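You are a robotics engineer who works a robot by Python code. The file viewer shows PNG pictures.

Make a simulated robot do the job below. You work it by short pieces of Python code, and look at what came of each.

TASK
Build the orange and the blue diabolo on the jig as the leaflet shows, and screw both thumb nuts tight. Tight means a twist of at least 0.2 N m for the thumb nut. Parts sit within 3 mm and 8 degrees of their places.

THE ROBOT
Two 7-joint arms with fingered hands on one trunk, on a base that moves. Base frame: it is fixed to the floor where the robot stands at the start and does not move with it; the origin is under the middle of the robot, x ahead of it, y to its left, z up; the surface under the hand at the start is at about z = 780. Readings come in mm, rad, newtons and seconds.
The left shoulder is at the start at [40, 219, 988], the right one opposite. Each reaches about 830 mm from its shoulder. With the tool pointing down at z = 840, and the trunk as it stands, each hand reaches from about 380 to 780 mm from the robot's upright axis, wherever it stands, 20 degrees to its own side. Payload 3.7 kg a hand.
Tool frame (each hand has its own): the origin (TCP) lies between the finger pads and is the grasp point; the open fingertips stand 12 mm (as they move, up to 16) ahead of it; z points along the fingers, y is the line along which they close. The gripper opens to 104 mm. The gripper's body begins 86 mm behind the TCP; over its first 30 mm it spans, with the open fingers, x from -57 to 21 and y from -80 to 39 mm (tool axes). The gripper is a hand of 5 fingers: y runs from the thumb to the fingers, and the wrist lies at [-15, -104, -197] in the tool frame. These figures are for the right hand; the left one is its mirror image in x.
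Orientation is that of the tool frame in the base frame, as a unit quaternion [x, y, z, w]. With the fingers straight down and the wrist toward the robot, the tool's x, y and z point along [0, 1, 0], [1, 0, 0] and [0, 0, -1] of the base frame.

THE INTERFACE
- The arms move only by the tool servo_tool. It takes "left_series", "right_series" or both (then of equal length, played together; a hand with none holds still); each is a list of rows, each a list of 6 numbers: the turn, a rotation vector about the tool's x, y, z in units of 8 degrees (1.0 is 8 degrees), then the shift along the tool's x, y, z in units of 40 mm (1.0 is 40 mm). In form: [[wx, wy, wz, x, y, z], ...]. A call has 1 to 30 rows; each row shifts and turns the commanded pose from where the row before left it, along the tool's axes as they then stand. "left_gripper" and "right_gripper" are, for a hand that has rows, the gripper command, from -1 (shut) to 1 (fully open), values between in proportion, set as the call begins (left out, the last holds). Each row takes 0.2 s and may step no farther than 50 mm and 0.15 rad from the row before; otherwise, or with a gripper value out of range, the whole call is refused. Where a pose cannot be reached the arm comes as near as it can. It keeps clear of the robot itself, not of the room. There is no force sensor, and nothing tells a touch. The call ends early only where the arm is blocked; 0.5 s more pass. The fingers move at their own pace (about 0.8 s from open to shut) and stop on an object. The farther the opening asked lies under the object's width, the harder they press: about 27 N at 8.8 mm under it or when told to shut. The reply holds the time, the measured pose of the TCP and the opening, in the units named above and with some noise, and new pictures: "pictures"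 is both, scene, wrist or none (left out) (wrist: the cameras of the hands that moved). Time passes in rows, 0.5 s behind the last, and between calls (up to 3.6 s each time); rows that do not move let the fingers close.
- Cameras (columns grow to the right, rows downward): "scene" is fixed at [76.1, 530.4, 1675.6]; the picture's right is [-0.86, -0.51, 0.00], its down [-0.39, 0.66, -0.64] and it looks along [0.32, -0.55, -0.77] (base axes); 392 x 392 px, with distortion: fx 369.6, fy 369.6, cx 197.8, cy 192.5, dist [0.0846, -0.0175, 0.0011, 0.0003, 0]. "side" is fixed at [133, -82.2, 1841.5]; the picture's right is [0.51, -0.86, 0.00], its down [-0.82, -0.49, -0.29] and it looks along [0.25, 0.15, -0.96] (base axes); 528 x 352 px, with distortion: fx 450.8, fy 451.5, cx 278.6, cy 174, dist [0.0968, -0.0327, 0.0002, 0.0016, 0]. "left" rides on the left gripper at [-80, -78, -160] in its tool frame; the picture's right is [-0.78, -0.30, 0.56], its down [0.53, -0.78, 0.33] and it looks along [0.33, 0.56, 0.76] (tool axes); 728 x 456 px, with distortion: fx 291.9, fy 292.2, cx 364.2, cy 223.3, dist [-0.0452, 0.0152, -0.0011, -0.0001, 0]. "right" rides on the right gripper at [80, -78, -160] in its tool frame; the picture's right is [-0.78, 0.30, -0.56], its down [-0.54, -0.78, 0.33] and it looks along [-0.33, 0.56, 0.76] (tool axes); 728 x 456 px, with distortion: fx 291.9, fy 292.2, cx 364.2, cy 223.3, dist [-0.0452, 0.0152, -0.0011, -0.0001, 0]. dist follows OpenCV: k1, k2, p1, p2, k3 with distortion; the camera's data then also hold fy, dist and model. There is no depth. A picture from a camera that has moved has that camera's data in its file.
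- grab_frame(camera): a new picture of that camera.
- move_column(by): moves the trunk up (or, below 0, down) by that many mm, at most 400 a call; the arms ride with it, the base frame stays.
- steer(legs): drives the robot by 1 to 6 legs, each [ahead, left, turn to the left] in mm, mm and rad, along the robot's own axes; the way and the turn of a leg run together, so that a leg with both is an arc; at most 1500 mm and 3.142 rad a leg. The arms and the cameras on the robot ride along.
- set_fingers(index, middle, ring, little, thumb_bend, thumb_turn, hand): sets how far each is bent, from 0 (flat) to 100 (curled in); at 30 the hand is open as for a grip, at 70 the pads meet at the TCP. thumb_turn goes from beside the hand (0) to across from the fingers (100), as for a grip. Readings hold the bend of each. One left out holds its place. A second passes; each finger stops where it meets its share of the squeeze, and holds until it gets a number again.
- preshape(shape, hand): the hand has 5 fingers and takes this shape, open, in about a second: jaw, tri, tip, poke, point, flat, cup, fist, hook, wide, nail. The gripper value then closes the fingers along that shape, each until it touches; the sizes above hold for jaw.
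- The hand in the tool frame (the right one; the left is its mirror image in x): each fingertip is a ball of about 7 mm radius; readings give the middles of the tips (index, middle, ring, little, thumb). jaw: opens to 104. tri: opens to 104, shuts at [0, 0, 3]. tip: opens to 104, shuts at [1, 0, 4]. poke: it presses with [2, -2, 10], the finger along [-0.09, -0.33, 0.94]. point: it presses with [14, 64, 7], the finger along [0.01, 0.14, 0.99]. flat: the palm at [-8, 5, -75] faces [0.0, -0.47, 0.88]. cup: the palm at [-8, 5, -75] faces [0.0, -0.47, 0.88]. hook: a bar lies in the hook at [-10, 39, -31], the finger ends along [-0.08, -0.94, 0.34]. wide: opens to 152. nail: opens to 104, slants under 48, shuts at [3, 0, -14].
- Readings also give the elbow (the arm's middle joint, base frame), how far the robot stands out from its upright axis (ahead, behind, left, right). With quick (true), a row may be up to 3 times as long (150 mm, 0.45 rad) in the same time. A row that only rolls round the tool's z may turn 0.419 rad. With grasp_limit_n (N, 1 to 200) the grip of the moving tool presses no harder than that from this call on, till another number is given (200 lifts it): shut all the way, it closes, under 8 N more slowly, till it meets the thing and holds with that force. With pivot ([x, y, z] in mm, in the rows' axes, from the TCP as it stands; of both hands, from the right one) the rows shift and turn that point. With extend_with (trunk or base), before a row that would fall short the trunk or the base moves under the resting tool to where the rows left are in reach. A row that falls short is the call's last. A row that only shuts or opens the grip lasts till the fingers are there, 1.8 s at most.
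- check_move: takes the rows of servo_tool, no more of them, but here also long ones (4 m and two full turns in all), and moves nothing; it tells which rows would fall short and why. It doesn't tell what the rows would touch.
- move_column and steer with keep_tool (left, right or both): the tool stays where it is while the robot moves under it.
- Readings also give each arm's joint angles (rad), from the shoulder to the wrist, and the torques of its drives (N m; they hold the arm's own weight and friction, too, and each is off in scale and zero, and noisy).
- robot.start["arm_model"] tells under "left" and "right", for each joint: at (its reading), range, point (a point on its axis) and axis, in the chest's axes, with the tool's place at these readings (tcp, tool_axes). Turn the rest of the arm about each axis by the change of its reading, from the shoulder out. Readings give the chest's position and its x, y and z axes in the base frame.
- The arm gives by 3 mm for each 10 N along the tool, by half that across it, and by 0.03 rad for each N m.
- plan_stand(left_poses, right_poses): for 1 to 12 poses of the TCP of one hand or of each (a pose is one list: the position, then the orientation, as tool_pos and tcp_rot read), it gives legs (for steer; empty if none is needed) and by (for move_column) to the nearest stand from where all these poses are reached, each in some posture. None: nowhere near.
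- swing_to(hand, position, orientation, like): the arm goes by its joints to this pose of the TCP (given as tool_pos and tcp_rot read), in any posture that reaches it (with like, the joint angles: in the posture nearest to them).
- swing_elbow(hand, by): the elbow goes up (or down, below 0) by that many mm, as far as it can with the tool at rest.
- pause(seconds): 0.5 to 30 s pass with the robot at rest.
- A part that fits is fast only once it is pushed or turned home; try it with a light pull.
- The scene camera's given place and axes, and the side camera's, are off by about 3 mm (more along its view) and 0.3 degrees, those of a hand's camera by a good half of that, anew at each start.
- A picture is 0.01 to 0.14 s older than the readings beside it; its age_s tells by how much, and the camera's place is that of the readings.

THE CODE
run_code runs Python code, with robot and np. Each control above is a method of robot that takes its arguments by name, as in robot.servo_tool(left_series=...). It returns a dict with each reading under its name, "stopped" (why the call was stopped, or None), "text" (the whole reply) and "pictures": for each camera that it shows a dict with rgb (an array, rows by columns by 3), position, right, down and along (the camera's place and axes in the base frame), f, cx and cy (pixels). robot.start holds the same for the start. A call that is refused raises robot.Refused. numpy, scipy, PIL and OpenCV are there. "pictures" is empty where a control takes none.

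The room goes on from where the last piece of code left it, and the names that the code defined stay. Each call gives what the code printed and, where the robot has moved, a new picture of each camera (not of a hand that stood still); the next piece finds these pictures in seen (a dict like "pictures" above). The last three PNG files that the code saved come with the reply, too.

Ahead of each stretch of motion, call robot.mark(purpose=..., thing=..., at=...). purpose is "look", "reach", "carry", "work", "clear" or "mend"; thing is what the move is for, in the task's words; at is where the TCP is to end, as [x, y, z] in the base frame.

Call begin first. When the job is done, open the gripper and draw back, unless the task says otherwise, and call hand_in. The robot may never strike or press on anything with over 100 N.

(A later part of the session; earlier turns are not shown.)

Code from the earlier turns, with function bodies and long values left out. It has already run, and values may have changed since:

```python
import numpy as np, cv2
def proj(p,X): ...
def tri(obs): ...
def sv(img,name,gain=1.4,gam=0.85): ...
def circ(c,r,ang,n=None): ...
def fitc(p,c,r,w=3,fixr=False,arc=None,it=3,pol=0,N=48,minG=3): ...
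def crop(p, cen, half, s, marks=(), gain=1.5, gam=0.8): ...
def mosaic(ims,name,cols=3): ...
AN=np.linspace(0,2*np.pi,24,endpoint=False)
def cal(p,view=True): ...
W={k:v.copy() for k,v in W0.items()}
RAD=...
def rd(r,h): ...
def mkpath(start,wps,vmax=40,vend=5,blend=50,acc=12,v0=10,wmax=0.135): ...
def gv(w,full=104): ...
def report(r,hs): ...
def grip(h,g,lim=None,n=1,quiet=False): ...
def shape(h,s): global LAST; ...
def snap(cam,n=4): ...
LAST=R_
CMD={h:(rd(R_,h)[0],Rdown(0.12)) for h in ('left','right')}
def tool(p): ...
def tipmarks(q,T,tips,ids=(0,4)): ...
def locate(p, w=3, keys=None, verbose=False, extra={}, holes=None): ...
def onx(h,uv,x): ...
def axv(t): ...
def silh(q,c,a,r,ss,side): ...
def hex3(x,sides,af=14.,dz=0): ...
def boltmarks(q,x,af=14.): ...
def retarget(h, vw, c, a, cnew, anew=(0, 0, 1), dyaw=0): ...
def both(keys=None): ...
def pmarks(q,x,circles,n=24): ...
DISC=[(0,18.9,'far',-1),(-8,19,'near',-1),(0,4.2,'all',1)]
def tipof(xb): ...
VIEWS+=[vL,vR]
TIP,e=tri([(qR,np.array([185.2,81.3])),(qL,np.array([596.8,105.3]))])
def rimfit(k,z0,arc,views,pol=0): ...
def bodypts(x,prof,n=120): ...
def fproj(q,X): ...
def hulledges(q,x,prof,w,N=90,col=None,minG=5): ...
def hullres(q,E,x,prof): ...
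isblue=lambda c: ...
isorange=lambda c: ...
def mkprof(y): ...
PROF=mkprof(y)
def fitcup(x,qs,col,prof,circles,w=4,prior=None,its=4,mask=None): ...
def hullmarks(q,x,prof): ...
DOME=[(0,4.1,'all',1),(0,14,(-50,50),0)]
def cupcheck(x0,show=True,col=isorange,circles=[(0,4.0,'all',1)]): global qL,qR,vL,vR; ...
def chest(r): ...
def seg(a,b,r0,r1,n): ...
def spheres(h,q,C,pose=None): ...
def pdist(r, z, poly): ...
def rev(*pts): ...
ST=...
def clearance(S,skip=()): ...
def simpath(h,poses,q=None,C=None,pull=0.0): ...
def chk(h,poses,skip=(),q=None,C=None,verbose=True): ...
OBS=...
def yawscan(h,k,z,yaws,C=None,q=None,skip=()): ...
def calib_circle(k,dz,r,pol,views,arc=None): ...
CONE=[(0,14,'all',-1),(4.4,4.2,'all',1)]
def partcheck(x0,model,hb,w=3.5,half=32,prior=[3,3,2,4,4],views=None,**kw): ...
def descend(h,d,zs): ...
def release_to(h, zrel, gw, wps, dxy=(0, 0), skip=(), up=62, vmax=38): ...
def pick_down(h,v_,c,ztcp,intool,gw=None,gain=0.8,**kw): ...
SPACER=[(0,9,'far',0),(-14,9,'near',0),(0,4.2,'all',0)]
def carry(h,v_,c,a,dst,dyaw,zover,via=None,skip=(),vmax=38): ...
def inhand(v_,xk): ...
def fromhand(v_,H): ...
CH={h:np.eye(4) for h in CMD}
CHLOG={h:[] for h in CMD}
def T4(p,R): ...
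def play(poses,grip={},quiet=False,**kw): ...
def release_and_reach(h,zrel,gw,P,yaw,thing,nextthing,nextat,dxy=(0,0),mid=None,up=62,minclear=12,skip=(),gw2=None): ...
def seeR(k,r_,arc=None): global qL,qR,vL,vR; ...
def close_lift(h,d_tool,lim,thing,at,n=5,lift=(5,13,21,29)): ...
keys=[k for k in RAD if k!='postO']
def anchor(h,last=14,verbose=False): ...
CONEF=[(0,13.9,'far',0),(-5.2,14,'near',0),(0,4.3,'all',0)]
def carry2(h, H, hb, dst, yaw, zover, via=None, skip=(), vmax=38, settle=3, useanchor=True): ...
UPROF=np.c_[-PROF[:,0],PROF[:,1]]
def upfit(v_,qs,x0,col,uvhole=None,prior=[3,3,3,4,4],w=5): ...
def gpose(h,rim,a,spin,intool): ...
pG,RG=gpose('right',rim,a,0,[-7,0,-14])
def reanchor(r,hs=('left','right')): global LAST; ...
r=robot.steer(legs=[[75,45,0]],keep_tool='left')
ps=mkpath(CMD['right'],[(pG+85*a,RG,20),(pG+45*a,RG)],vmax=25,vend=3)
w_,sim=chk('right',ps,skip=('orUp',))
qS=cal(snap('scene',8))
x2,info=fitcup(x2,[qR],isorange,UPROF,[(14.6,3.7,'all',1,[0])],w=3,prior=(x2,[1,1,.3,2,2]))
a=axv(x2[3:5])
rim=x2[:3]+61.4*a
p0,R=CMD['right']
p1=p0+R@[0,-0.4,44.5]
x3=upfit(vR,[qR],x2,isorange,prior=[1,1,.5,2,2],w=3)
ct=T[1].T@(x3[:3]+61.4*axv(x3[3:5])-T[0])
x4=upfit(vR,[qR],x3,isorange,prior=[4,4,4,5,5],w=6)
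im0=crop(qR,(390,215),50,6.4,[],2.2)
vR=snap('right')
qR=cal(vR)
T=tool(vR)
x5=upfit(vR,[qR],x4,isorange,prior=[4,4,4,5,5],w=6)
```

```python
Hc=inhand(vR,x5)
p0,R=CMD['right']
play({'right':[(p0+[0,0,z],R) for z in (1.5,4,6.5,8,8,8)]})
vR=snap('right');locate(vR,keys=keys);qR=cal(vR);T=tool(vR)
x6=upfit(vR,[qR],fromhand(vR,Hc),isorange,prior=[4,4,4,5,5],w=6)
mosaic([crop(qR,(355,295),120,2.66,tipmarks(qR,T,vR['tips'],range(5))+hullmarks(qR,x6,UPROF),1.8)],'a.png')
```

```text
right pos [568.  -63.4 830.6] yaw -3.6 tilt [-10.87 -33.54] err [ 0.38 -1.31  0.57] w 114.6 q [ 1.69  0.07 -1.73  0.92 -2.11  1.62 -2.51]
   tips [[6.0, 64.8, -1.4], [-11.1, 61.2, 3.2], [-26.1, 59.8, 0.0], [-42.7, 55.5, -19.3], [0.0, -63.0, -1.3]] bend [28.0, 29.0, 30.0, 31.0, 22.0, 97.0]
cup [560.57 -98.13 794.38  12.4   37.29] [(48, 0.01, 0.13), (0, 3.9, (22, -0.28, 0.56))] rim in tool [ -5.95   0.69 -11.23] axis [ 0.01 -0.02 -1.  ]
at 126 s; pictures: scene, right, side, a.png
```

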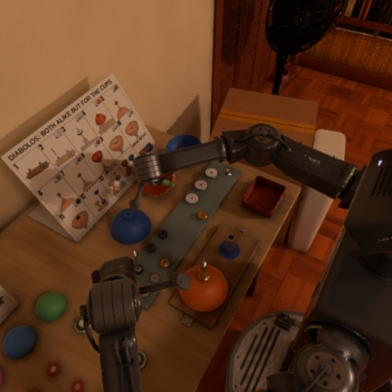

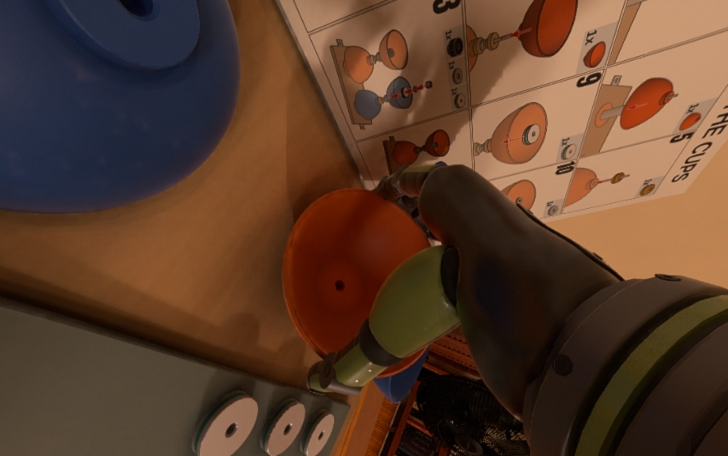

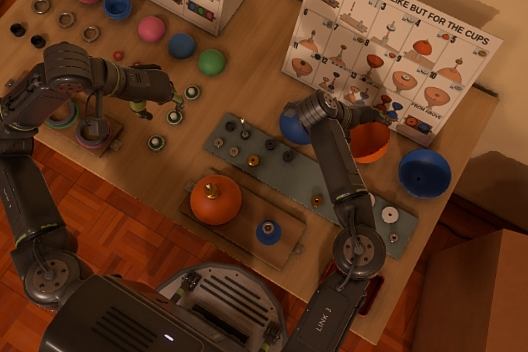

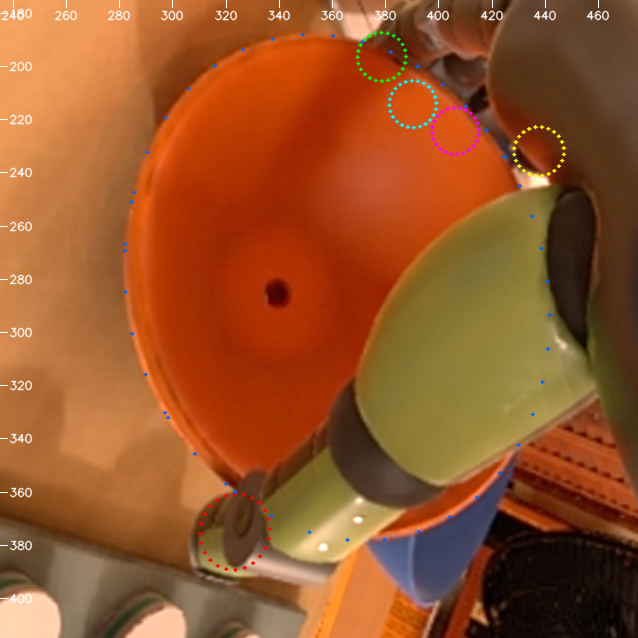

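```python
Hc=inhand(vR,x6);a=axv(x6[3:5]);rim=x6[:3]+61.4*a
p1,R1=retarget('right',vR,rim,a,[550,-52,868],dyaw=8)
ps=mkpath(CMD['right'],[(p1,R1)],vmax=24,wmax=0.11,vend=4);w_,sim=chk('right',ps,skip=('orUp',))
play({'right':ps})
vR=snap('right');locate(vR,keys=keys);qR=cal(vR);T=tool(vR)
x7=upfit(vR,[qR],fromhand(vR,Hc),isorange,prior=[4,4,4,5,5],w=6)
mosaic([crop(qR,(355,295),120,2.66,tipmarks(qR,T,vR['tips'],range(5))+hullmarks(qR,x7,UPROF),1.8)],'a.png')
```

```text
right rows 8 ikerr 0.0 margin 0.42 {'leaflet': (67, 0, 37), 'blueDome': (74, 0, 44), 'blUp': (82, 7, 41), 'b2': (95, 0, 45)}
right pos [548.6 -46.  855.8] yaw 8.3 tilt [-0.83  0.26] err [ 0.71 -1.02 -0.79] w 113.7 q [ 1.62  0.52 -1.43  1.44 -1.99  1.28 -2.33]
   tips [[6.0, 64.8, -1.4], [-11.1, 61.2, 3.2], [-26.1, 59.8, 0.0], [-42.7, 55.5, -19.3], [0.0, -63.0, -1.3]] bend [29.0, 29.0, 30.0, 31.0, 38.0, 97.0]
cup [551.44 -52.17 807.38  -0.18   0.31] [(55, 0.02, 0.1), (0, 3.9, (24, -0.07, 0.51))] rim in tool [ -6.04   0.78 -10.89] axis [ 0.01 -0.02 -1.  ]
at 128 s; pictures: scene, right, side, a.png
```

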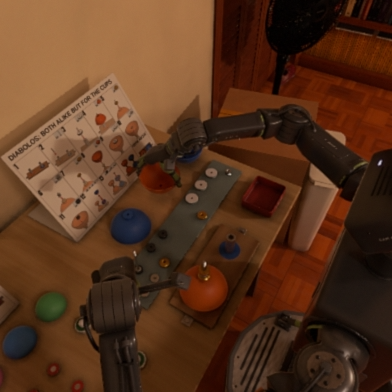

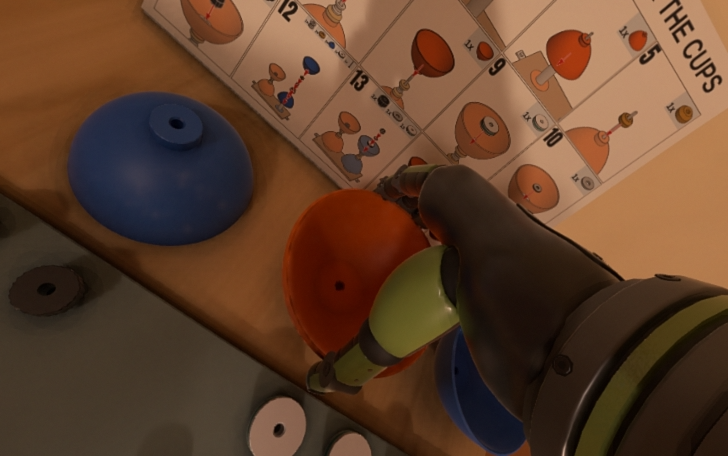

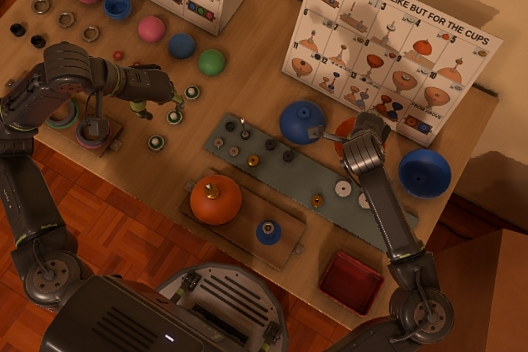

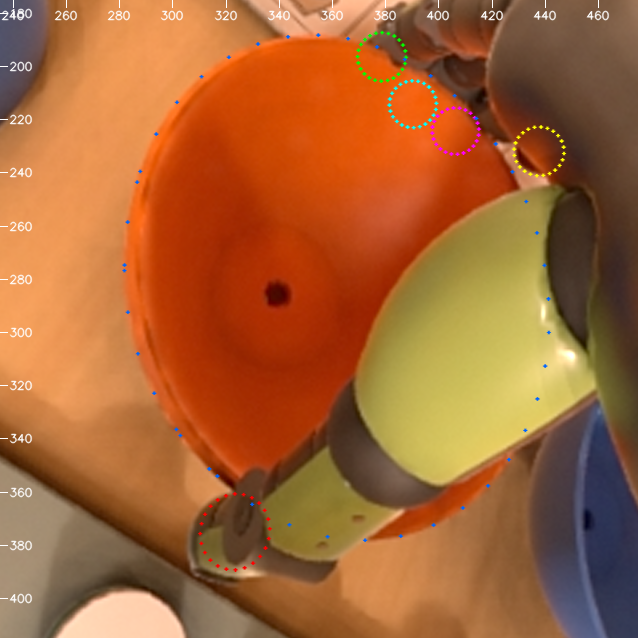

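```python
HOLES=['nut1','nut2']
vL=snap('left');locate(vL,keys=keys,verbose=True);qL=cal(vL)
xc,info=fitcup(np.r_[W['bossO'],0,0],[qL],isorange,PROF,[],w=2,prior=(np.r_[W['bossO'],0,0],[2,2,.1,1,1]));print(xc,info)
print(fitc(qL,np.r_[TIP[:2],912.6],14,2))
im0=crop(qL,proj(qL,TIP-[0,0,15])[0],25,12,[proj(qL,circ(TIP,2,AN[::2])),proj(qL,np.r_[silh(qL,TIP,[0,0,1],2.9,np.arange(-30,0,3.),1),silh(qL,TIP,[0,0,1],2.9,np.arange(-30,0,3.),-1)])],1.8)
Hc=inhand(vR,x7);del OBS['orUp']
ps,w_=carry2('right',Hc,0,TIP+[0,0,5],34,1022,via=[([500,-20,1015],20,90)],vmax=32)
assert min(v[0] for v in w_.values())>15
robot.mark(purpose='carry',thing='open orange cup onto the orange bolt',at=[272,176,964])
play({'right':ps})
vL,vR,qL,qR=both(keys);print(list(vL['obs']),list(vR['obs']))
xu=upfit(vR,[qR,qL],fromhand(vR,Hc),isorange,prior=[3,3,3,3,3],w=4);print('off',xu[:3]-TIP)
mosaic([im0,crop(qR,(355,295),120,2.5,hullmarks(qR,xu,UPROF),1.5),crop(qL,proj(qL,xu[:3]+[0,0,20])[0],130,2.3,hullmarks(qL,xu,UPROF),1.5)],'a.png')
```

```text
locate left [-0.29  0.46  0.07 -0.92 -0.32  0.32] {'sw1': 0.16, 'sw2': 0.08, 'postB': 0.16, 'ringB': 0.18, 'blueDome': 0.06, 'cd1': 0.23, 'nut1': 0.08, 'nut2': 0.03}
[272.17 170.98 879.16  -0.52  -0.1 ] [(77, 0.02, 0.08)]
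(array([272.22, 171.45, 912.6 ]), np.float64(13.84895739508476), np.float64(0.34692234642665987), 45)
right rows 20 ikerr 0.0 margin 0.45 {'O': (82, 19, 43), 'arm': (87,), 'blUp': (94, 0, 41), 'table': (120, 0, 4)}
right pos [269.5 176.  997.9] yaw 34.0 tilt [-1.33 -0.07] err [ 1.31  0.55 -3.29] w 112.1 q [ 1.99  0.11 -1.23  1.86 -1.65  1.58 -1.92]
   tips [[6.0, 64.8, -1.4], [-11.0, 61.3, 3.6], [-27.1, 59.3, -0.2], [-42.7, 55.5, -19.3], [1.1, -63.9, -0.1]] bend [28.0, 29.0, 30.0, 31.0, 38.0, 96.0]
['sw1', 'sw2', 'blueDome', 'cd1', 'nut1', 'nut2'] ['w2', 'cf2', 'postB', 'ringB']
cup [274.94 171.49 947.56  -1.11   0.33] [(38, 0.06, 0.31), (15, -0.06, 0.27), (0, 3.9, (22, 0.15, 0.31))] rim in tool [-5.44  0.23 -9.73] axis [ 0.03 -0.03 -1.  ]
off [2.49 0.63 1.98]
at 133 s; pictures: scene, right, side, a.png
```

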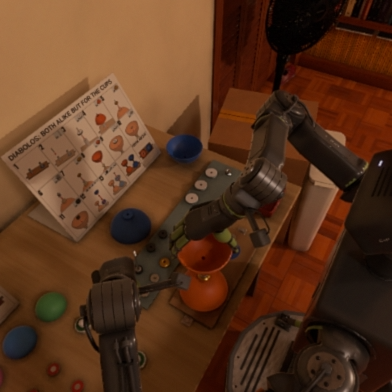

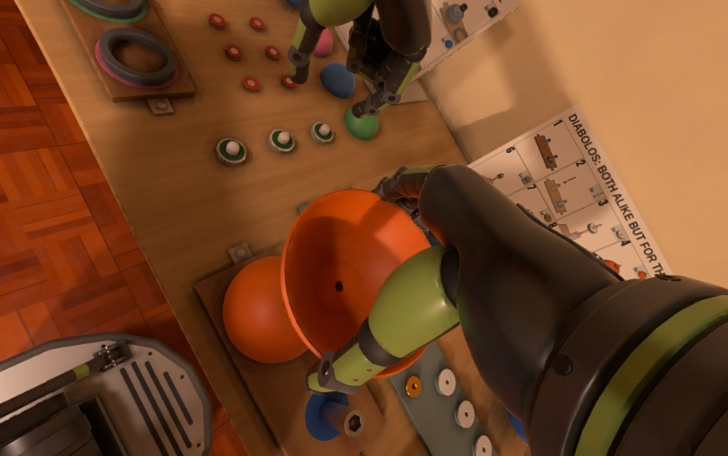

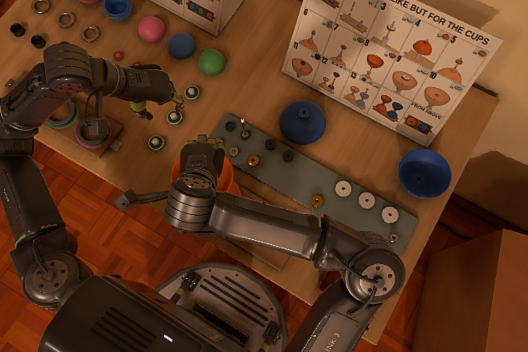

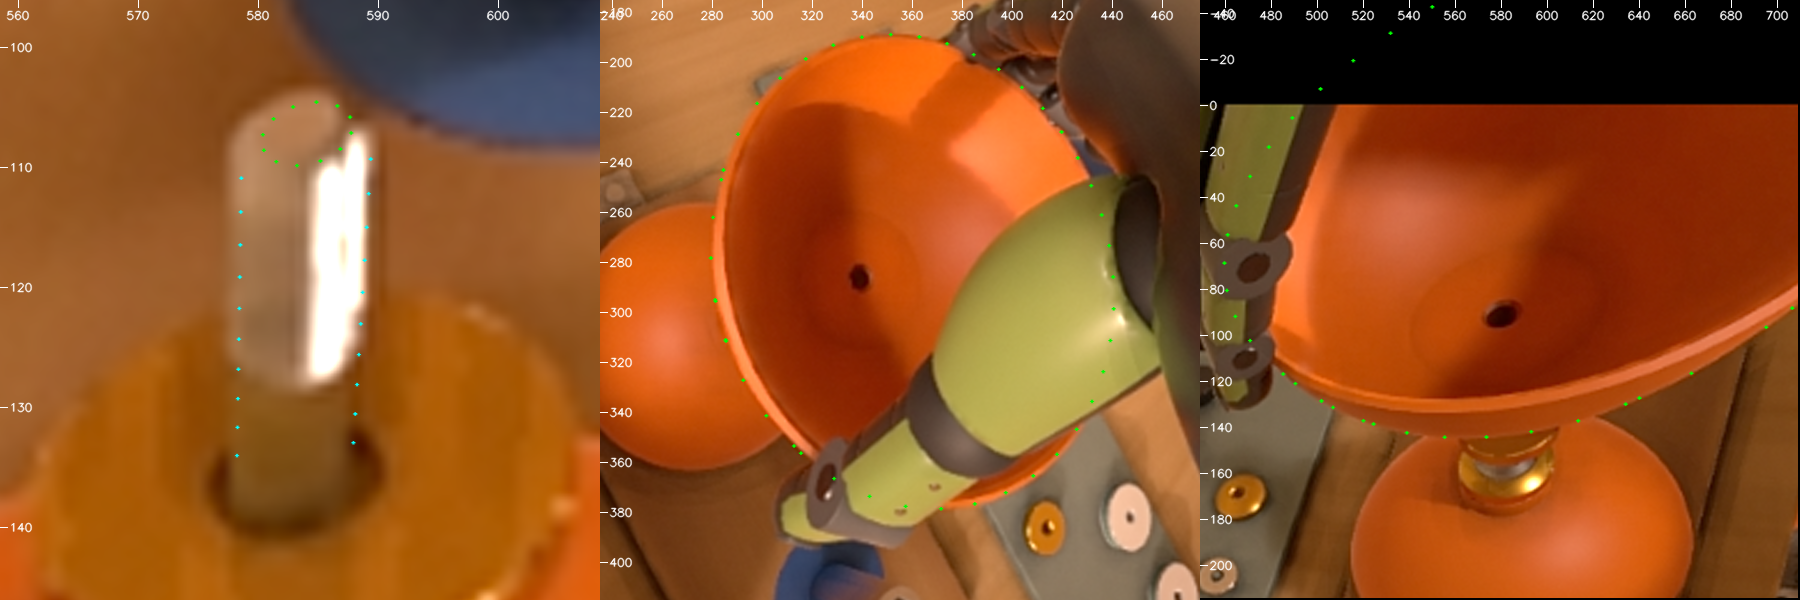

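```python
TIP=TIP+[0.2,0,0]
def holefix(xu,col=isorange):
    h=xu[:3]+14.6*axv(xu[3:5]);o=[]
    for q in(qR,qL):
        f=fitc(q,h,3.9,3,pol=1,N=32);o.append((q,proj(q,f[0])[0]));print('  ',f)
    X,e=tri(o);xu=np.r_[X-14.6*axv(xu[3:5]),xu[3:5]]
    xu,info=fitcup(xu,[qR,qL],col,UPROF,[(14.6,3.9,'all',1)],w=1.8,prior=(xu,[1,1,1,1,1]))
    print('hole',X,e,'from hole',X-14.6*axv(xu[3:5])-TIP,'joint',xu[:3]-TIP,xu[3:5],info)
    mosaic([crop(q,proj(q,X)[0],22,12,[proj(q,circ(X,3.9,AN[::2]))],1.6) for q in(qR,qL)],'a.png')
    return np.r_[0.5*(X-14.6*axv(xu[3:5])+xu[:3]),xu[3:5]]
xu=holefix(xu)
```

```text
(array([274.12, 171.52, 962.16]), np.float64(3.5568990870940467), np.float64(0.20942048635059973), 32)
   (array([274.18, 172.55, 962.16]), np.float64(3.4408704579936282), np.float64(0.11682650620234389), 32)
hole [274.49 171.5  961.03] [-0.32  0.02 -0.17 -0.18] from hole [2.01 0.65 0.84] joint [1.72 1.04 1.85] [-0.64 -0.09] [(37, -0.1, 0.32), (15, -0.14, 0.19), (0, 3.9, (23, 0.35, 0.35)), (1, 3.9, (18, 0.39, 0.72))]
at 133 s; pictures: a.png
```

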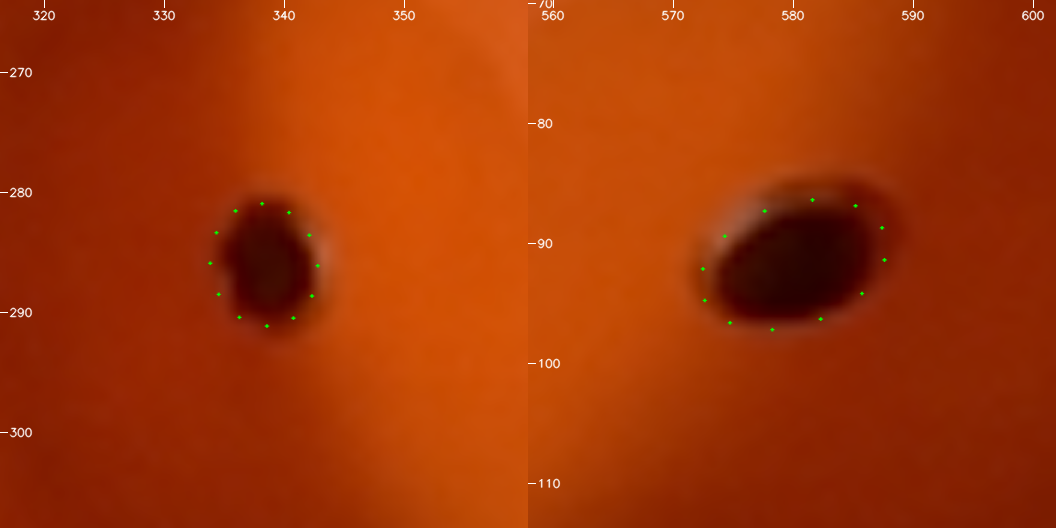

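```python
Hc=inhand(vR,xu)
descend('right',[-1.7,-0.7],(0,0.3,1.5,3.5,6,9))
vL,vR,qL,qR=both(keys)
xu=holefix(fromhand(vR,Hc));print(inhand(vR,xu),Hc)
```

```text
right pos [267.  174.7 990.7] yaw 34.0 tilt [-1.33 -0.07] err [ 0.51 -0.05 -1.49] w 111.8 q [ 1.98  0.11 -1.24  1.89 -1.66  1.57 -1.9 ]
   tips [[7.2, 63.7, -0.6], [-11.0, 61.3, 3.6], [-27.1, 59.3, -0.2], [-42.7, 55.5, -19.3], [-0.3, -65.1, -1.3]] bend [28.0, 29.0, 30.0, 31.0, 38.0, 97.0]
   (array([271.53, 169.82, 953.45]), np.float64(3.6557693662865023), np.float64(0.19252356404585358), 32)
   (array([271.78, 171.09, 953.45]), np.float64(3.4768209568482424), np.float64(0.20754996746365922), 32)
hole [272.13 169.75 951.92] [-0.32  0.   -0.17 -0.19] from hole [-0.43 -1.22 -8.27] joint [-1.12 -1.04 -7.27] [-0.33  0.42] [(30, 0.01, 0.31), (16, -0.08, 0.17), (0, 3.9, (24, 0.09, 0.31)), (1, 3.9, (22, -0.15, 0.56))]
(array([-7.3 ,  1.73, 53.29]), array([ 0.02, -0.02, -1.  ])) (array([-6.63,  2.03, 52.25]), array([ 0.02, -0.03, -1.  ]))
at 135 s; pictures: scene, right, side, a.png
```

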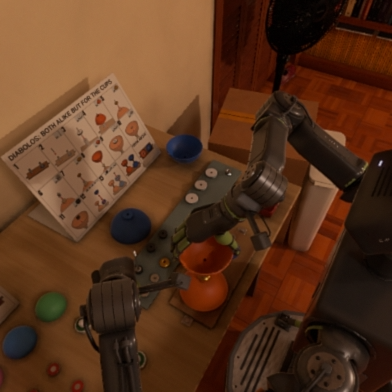

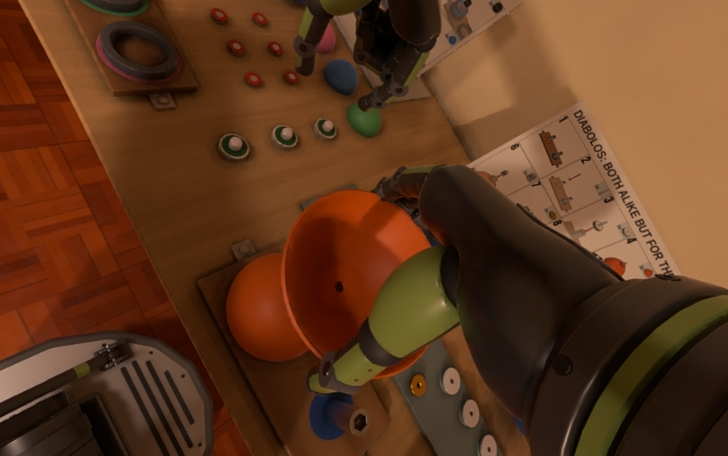

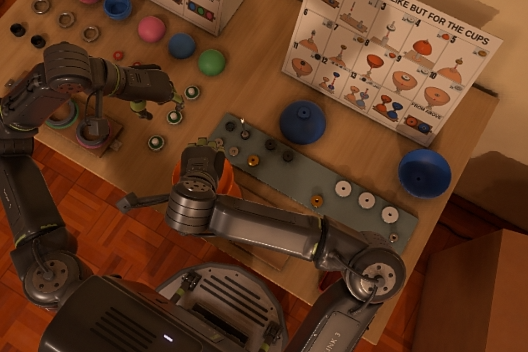

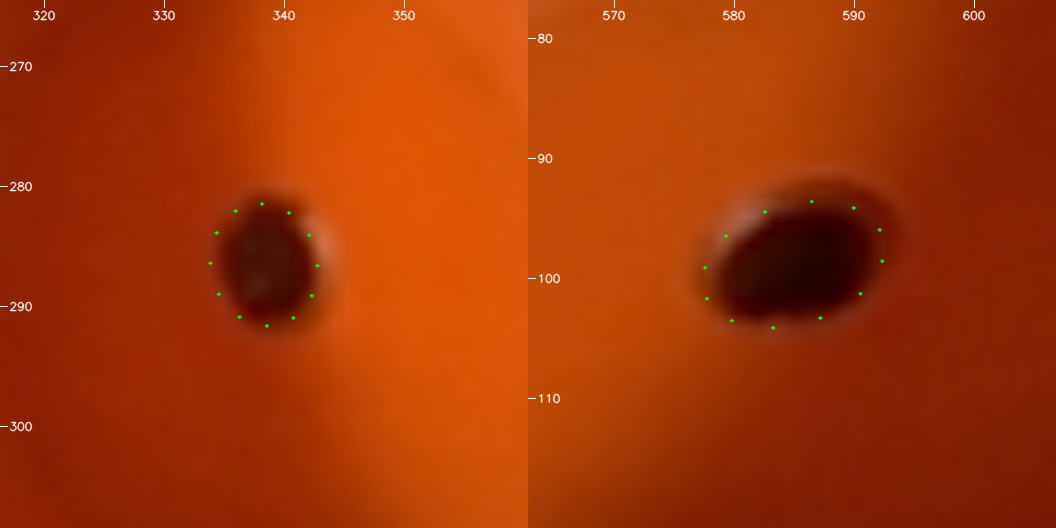

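```python
descend('right',[0.7,1.0],(3,8,13,17.5,21,23,24.3))
vL,vR,qL,qR=both(keys)
xu=upfit(vR,[qR,qL],fromhand(vR,Hc),isorange,prior=[1,1,1,1,1],w=2.5);print(xu[:3]-TIP)
mosaic([crop(q,proj(q,xu[:3]+[0,0,20])[0],45,6,[proj(q,TIP)],1.6) for q in(qR,qL)],'a.png')
```

```text
right pos [267.3 175.5 965.8] yaw 34.0 tilt [-1.33 -0.07] err [ 0.11 -0.25 -2.09] w 112.7 q [ 1.94  0.12 -1.28  1.93 -1.71  1.54 -1.87]
   tips [[7.2, 63.7, -0.6], [-11.0, 61.3, 3.6], [-27.1, 59.3, -0.2], [-42.7, 55.5, -19.3], [-0.3, -65.1, -1.3]] bend [29.0, 29.0, 30.0, 31.0, 38.0, 97.0]
cup [268.07 174.28 914.59   2.68  -2.66] [(27, -0.02, 0.18), (7, -0.05, 0.05), (0, 3.9, (8, 0.04, 0.12))] rim in tool [-5.24 -0.87 -9.24] axis [-0.05 -0.01 -1.  ]
[ -4.58   3.41 -31.  ]
at 137 s; pictures: scene, right, side, a.png
```

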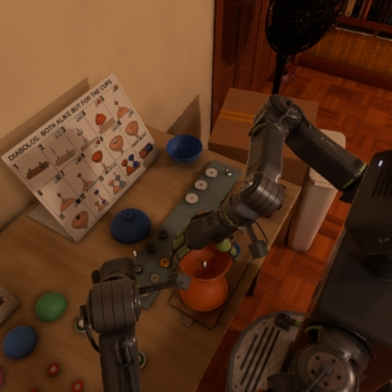

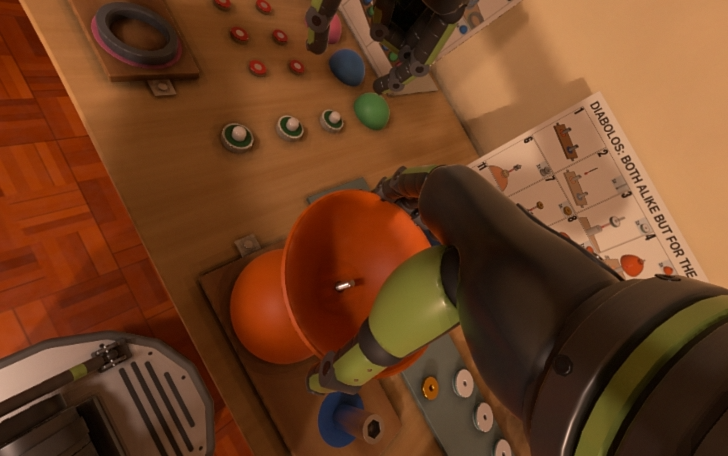

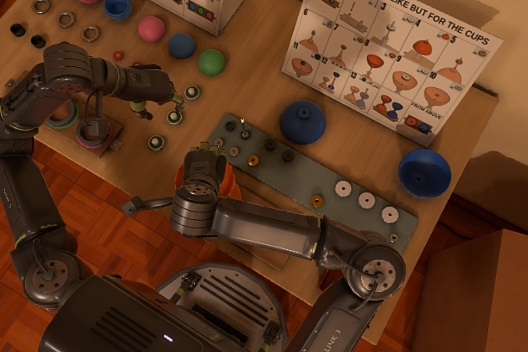

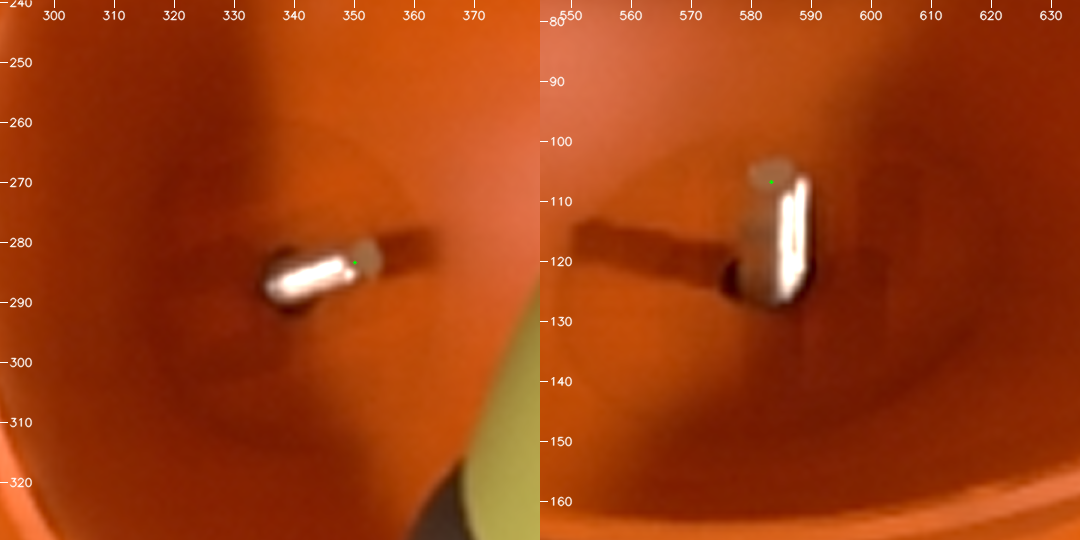

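```python
TIP2,e=tri([(qR,np.array([352.1,282.8])),(qL,np.array([583.6,105.5]))]);print('tip',TIP2,e)
print('right nail50: middle DIP',onx('right',[390.5,261.5],-1.5),'middle PIP',onx('right',[401,224.5],-2),'thumb IP',onx('right',[338,352],9))
print('left tip28: thumb IP',onx('left',[388.5,322],-9),'index DIP',onx('left',[362,229],-7),'middle DIP',onx('left',[339,265],2))
print('left tip45: thumb IP',onx('left',[392.3,331],-9),'index DIP',onx('left',[359.5,222.5],-7))
TL=tool(vL);tl=np.array(LAST['left_fingertips'])
pts=[TL[0]+TL[1]@t for t in tl]
qS=cal(snap('scene',6));qD=cal(snap('side',6))
old=[p for p in VIEWS if p['cam']=='right'][-1]
mosaic([crop(qL,(335,265),90,5.2,[proj(qL,pts)],2.4,.7),crop(qR,(375,60),75,6.2,[proj(qR,pts)],2.4,.7)],'a.png')
```

```text
tip [272.7  170.85 947.38] [-0.8  -0.04 -0.43 -0.57]
right nail50: middle DIP [ -1.5    1.56 -32.2 ] middle PIP [ -2.    29.74 -31.23] thumb IP [  9.   -54.11 -26.39]
left tip28: thumb IP [ -9.   -34.51 -18.95] index DIP [-7.   34.76 -5.46] middle DIP [  2.     3.4  -32.75]
left tip45: thumb IP [ -9.   -39.38 -18.26] index DIP [-7.   40.51 -5.64]
at 137 s; pictures: a.png
```

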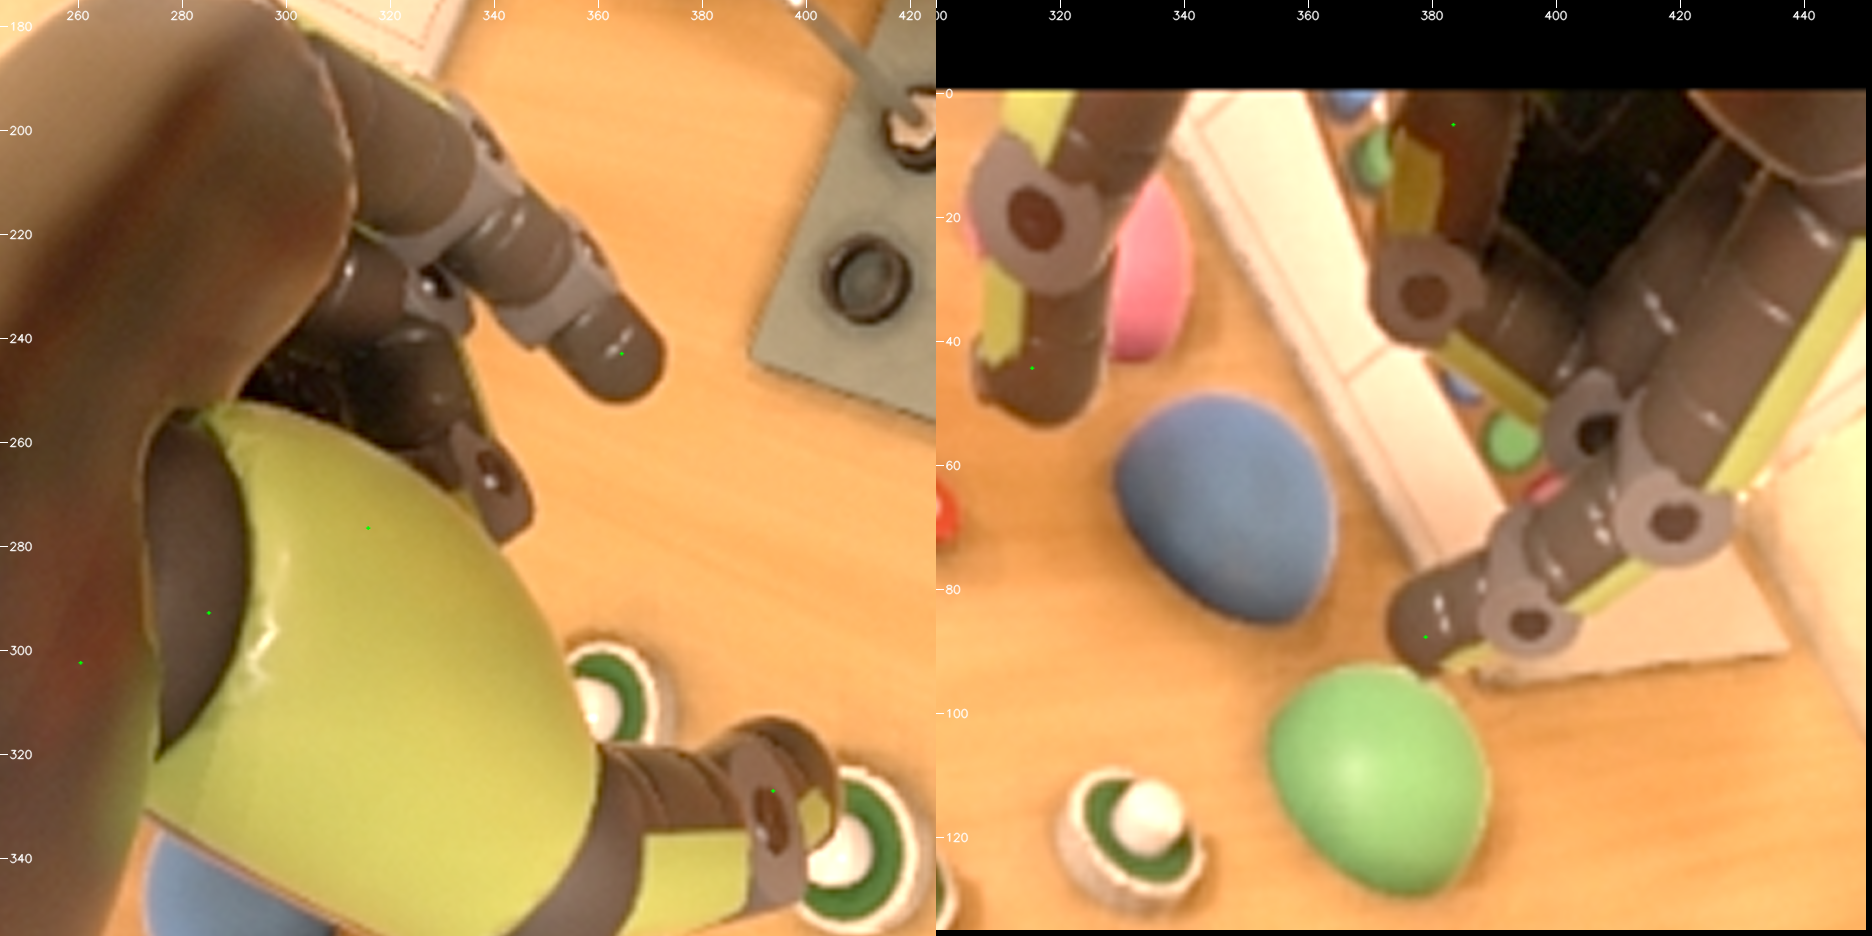

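```python
for nm,a_,b_ in [('thumbIP',(393.3,333),(316,19.8)),('idxDIP',(358.7,224),(395.7,85.3)),('idxPIP',(337.5,200),(419,69)),('midPIP',(327.5,230),(406.3,55)),('midDIP',(339.3,266),(378.7,32.2)),('idxtip',(363.7,243.5),(380.5,85.3)),('thtip',(394,326.5),(316.5,43))]:
    X,e=tri([(qL,np.array(a_)),(qR,np.array(b_))]);print(nm,TL[1].T@(X-TL[0]),e)
print(tl)
```

```text
thumbIP [ -9.84 -40.69 -19.78] [-0.23 -0.35 -0.58 -0.08]
idxDIP [ -8.39  36.4  -11.17] [-0.51 -0.65 -1.01 -0.  ]
idxPIP [-12.87  40.37 -37.25] [ 0.25  0.31  0.49 -0.02]
midPIP [  4.51  31.62 -30.53] [-0.15 -0.19 -0.3   0.  ]
midDIP [  1.85   2.71 -33.1 ] [-0.18 -0.24 -0.4  -0.01]
idxtip [-0.8  29.33  1.84] [-0.46 -0.6  -0.92 -0.02]
thtip [ -1.75 -32.43   0.69] [-0.2  -0.3  -0.49 -0.06]
[[ -0.5  30.4   4.4]
 [  9.   -3.6 -47.1]
 [ 24.3  -7.1 -55.6]
 [ 35.3  -8.4 -62.8]
 [ -0.4 -32.2   2.9]]
at 137 s; pictures: none, as the robot has not moved
```

```python
TIP=np.array([272.65,170.85,947.0])
OBS['O']=(W['postO'][:2],'full');ST['full']=rev((60,816),(56,829),(48,846),(35,859),(14,869),(14,921),(35,931),(48,945),(56,962),(60,975))
robot.mark(purpose='clear',thing='open orange cup on the bolt',at=[268,175,1015])
p0,R=CMD['right'];P=np.r_[W['w2'][:2],845]
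ps=[(p0,R)]*2+mkpath((p0,R),[(p0+[0,0,62],R,18),(P+[-50,70,170],24,70),(P,20)],vmax=38,vend=4)
w_,sim=chk('right',ps[5:],q=simpath('right',ps[:5])[-1][0]);print([p[0].round() for p in ps])
assert min(v[0] for v in w_.values())>12
robot.mark(purpose='reach',thing='second white disc for the orange diabolo',at=[454,-72,798])
play({'right':ps},{'right':gv(138,152)})
shape('right','tip')
f=seeR('w2',19)
xu,info=fitcup(np.r_[TIP[:2],912.6,0,0],[qL],isorange,UPROF,[],w=3,prior=(np.r_[TIP[:2],912.6,0,0],[.3,.3,3,2,2]));print(xu,info)
mosaic([crop(qL,proj(qL,np.r_[TIP[:2],930])[0],120,3,hullmarks(qL,xu,UPROF)+[proj(qL,TIP)],1.4)],'a.png')
```

```text
right rows 13 ikerr 0.0 margin 0.42 {'O': (77, 0, 43), 'blUp': (78, 12, 41), 'table': (113, 12, 7), 'arm': (114,)}
[array([267., 176., 968.]), array([267., 176., 968.]), array([267., 176., 983.]), array([ 267.,  176., 1008.]), array([ 279.,  160., 1029.]), array([ 301.,  132., 1026.]), array([ 323.,  103., 1024.]), array([ 344.,   75., 1022.]), array([ 366.,   47., 1019.]), array([ 387.,   19., 1010.]), array([405.,  -5., 992.]), array([419., -23., 964.]), array([428., -37., 933.]), array([437., -49., 904.]), array([444., -58., 881.]), array([449., -65., 863.]), array([452., -70., 851.]), array([454., -73., 845.])]
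right pos [455.2 -74.9 846.2] yaw 20.1 tilt [ 0.38 -0.26] err [ 1.13 -1.98  1.2 ] w 138.1 q [ 1.54  0.8  -1.36  1.89 -1.97  1.28 -2.38]
   tips [[6.7, 75.3, -8.9], [-10.2, 77.6, -7.2], [-27.6, 75.2, -11.5], [-43.3, 71.3, -31.8], [-0.2, -77.1, -8.4]] bend [20.0, 20.0, 19.0, 8.0, 0.0, 100.0]
right pos [454.9 -74.9 846.4] yaw 20.1 tilt [ 0.38 -0.26] err [ 0.83 -1.98  1.4 ] w 92.3 q [ 1.54  0.8  -1.36  1.89 -1.97  1.28 -2.38]
   tips [[-0.4, 58.8, 1.5], [-9.6, -1.6, -41.8], [-25.4, -6.8, -52.1], [-36.3, -9.0, -56.3], [1.9, -59.7, 1.7]] bend [31.0, 90.0, 93.0, 93.0, 33.0, 96.0]
['w4', 'nut1', 'nut2'] [455.87 -74.52 846.49] (array([453.88, -72.64, 796.42]), np.float64(19.126338732080654), np.float64(0.19932806312437262), 48) [ 2.79 -1.26 50.06]
[272.72 169.7  911.11  -0.08   0.41] [(35, 0.0, 0.1)]
at 146 s; pictures: scene, right, side, a.png
```

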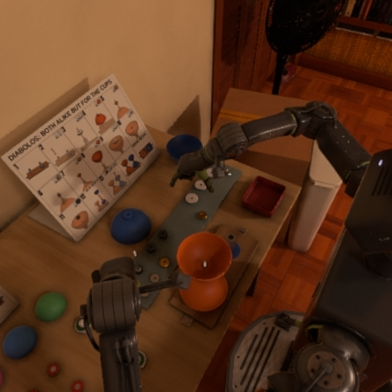

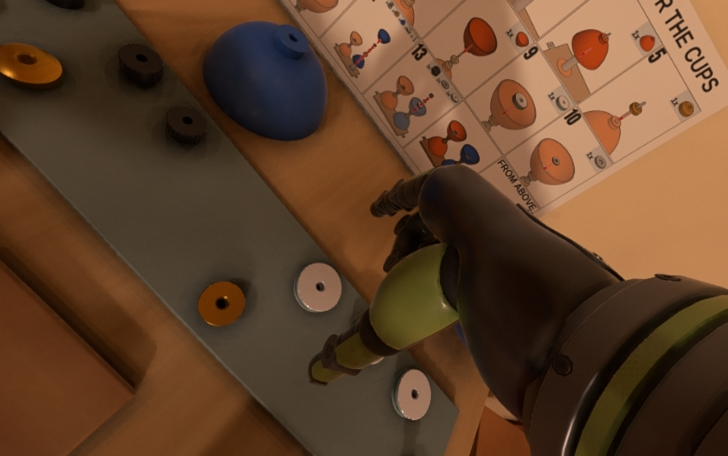

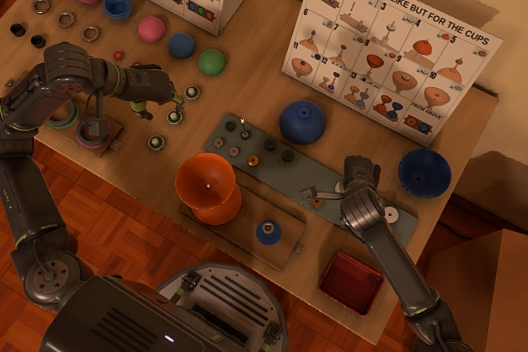

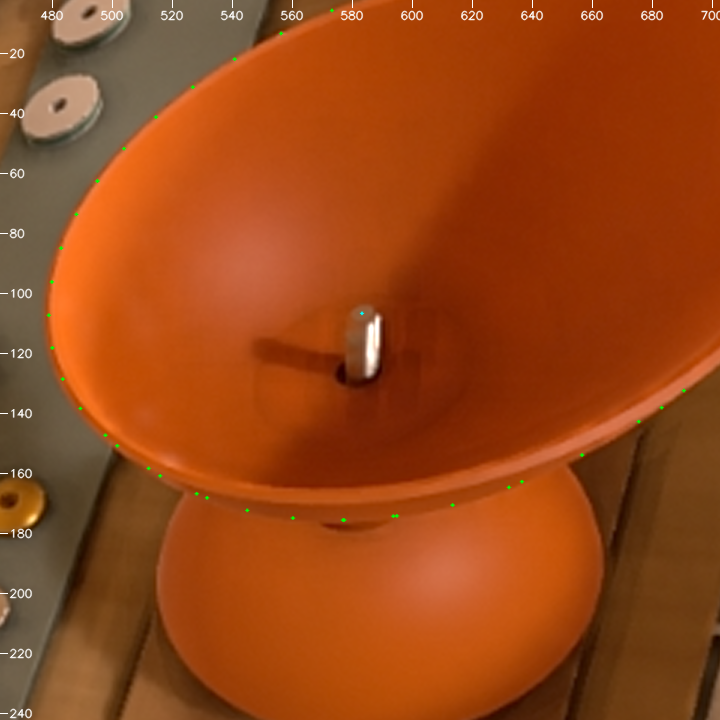

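```python
import inspect
vR=snap('right');vL=snap('left');vS=snap('side');vC=snap('scene')
locate(vR,keys=keys,verbose=True);locate(vL,keys=keys,verbose=True);qR=cal(vR);qL=cal(vL)
sv(cv2.resize(np.asarray(vR['rgb'],np.float32),None,fx=2,fy=2,interpolation=cv2.INTER_CUBIC),'a.png')
sv(cv2.resize(np.asarray(vL['rgb'],np.float32),None,fx=2,fy=2,interpolation=cv2.INTER_CUBIC),'b.png')
sv(cv2.resize(np.asarray(vS['rgb'],np.float32),None,fx=3,fy=3,interpolation=cv2.INTER_CUBIC),'c.png',1.0,1.0)
print(keys,OBS,RAD,HOLES)
print(DISC,CONE,CONEF,SPACER,DOME)
print({k:v.round(1) for k,v in W.items()})
```

```text
locate right [ 0.13  0.26 -0.36 -0.85 -0.06  0.47] {'w4': 0.02, 'nut1': 0.14, 'nut2': 0.15}
locate left [-0.31  0.53 -0.28 -0.38 -0.54  1.07] {'w2': 0.05, 'sw1': 0.09, 'cd1': 0.07, 'nut1': 0.06, 'nut2': 0.05}
['w2', 'w3', 'w4', 'cf2', 'sw1', 'sw2', 'sp2', 'postB', 'ringO', 'ringB', 'blueDome', 'cd1'] {'O': (array([272.48, 170.65]), 'full'), 'B': (array([272.64,  26.84]), 'post'), 'b2': (array([452.28, 203.61]), 'b'), 'blueDome': (array([559.03,  98.38]), 'dome'), 'blUp': (array([ 566.86, -215.23]), 'up')} {'w2': 19, 'w3': 19, 'w4': 19, 'cf2': 14, 'sw1': 11, 'sw2': 11, 'sp2': 9, 'postO': 12.5, 'postB': 12.5, 'ringO': 30, 'ringB': 30, 'blueDome': 14, 'cd1': 14} ['nut1', 'nut2']
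[(0, 18.9, 'far', -1), (-8, 19, 'near', -1), (0, 4.2, 'all', 1)] [(0, 14, 'all', -1), (4.4, 4.2, 'all', 1)] [(0, 13.9, 'far', 0), (-5.2, 14, 'near', 0), (0, 4.3, 'all', 0)] [(0, 9, 'far', 0), (-14, 9, 'near', 0), (0, 4.2, 'all', 0)] [(0, 4.1, 'all', 1), (0, 14, (-50, 50), 0)]
{'blueDome': array([559. ,  98.4, 841.2]), 'orDome': array([571.4, 273.5, 841.2]), 'orUp': array([568.4, -70.6, 794.4]), 'nut2': array([455.8,  82. , 803.8]), 'nut1': array([459.8, 135.1, 803.8]), 'w1': array([447. ,  14.4, 796.4]), 'w2': array([454.1, -72.9, 796.4]), 'w3': array([ 456.4, -134.5,  796.5]), 'w4': array([ 454. , -196.7,  796.4]), 'cf1': array([393. ,  44.7, 797.3]), 'cf2': array([394.9, -32.8, 797.4]), 'cd1': array([405.1, 151.8, 793.3]), 'sp1': array([ 409.2, -138.8,  801.8]), 'sp2': array([ 408.7, -227.1,  801.8]), 'sw1': array([399.4, 248.6, 797.7]), 'sw2': array([399.3, 203.6, 797.7]), 'b1tip': array([452.2, 249.2, 881.2]), 'b2tip': array([451.2, 204.7, 883.9]), 'b1head': array([450.6, 249.5, 797.6]), 'b2head': array([451.7, 203.8, 798. ]), 'matc1': array([371.5, 277.8, 788.1]), 'matc2': array([ 481.3, -256.2,  788.2]), 'matc3': array([ 373.8, -256.1,  788.2]), 'jigc1': array([334.5, 236.9, 788.1]), 'jigc2': array([334.9, -37.5, 784.6]), 'postO': array([272.5, 170.6, 853.3]), 'postB': array([272.6,  26.8, 853.3]), 'ringO': array([272.3, 170.5, 790.1]), 'ringB': array([272.7,  26.9, 790.1]), 'cd2': array([389.2, 100.3, 793.3]), 'blUp': array([ 566.9, -215.2,  794.4]), 'leafBL': array([651.6, 218.9, 787.6]), 'leafTR': array([ 802.2, -198.2, 1044.1]), 'b1': array([452.3, 248.6, 796.7]), 'b2': array([452.3, 203.6, 796.7]), 'discO': array([272.3, 170.8, 863.2]), 'bossO': array([272. , 171.1, 879.2])}
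at 153 s; pictures: a.png, b.png, c.png
```

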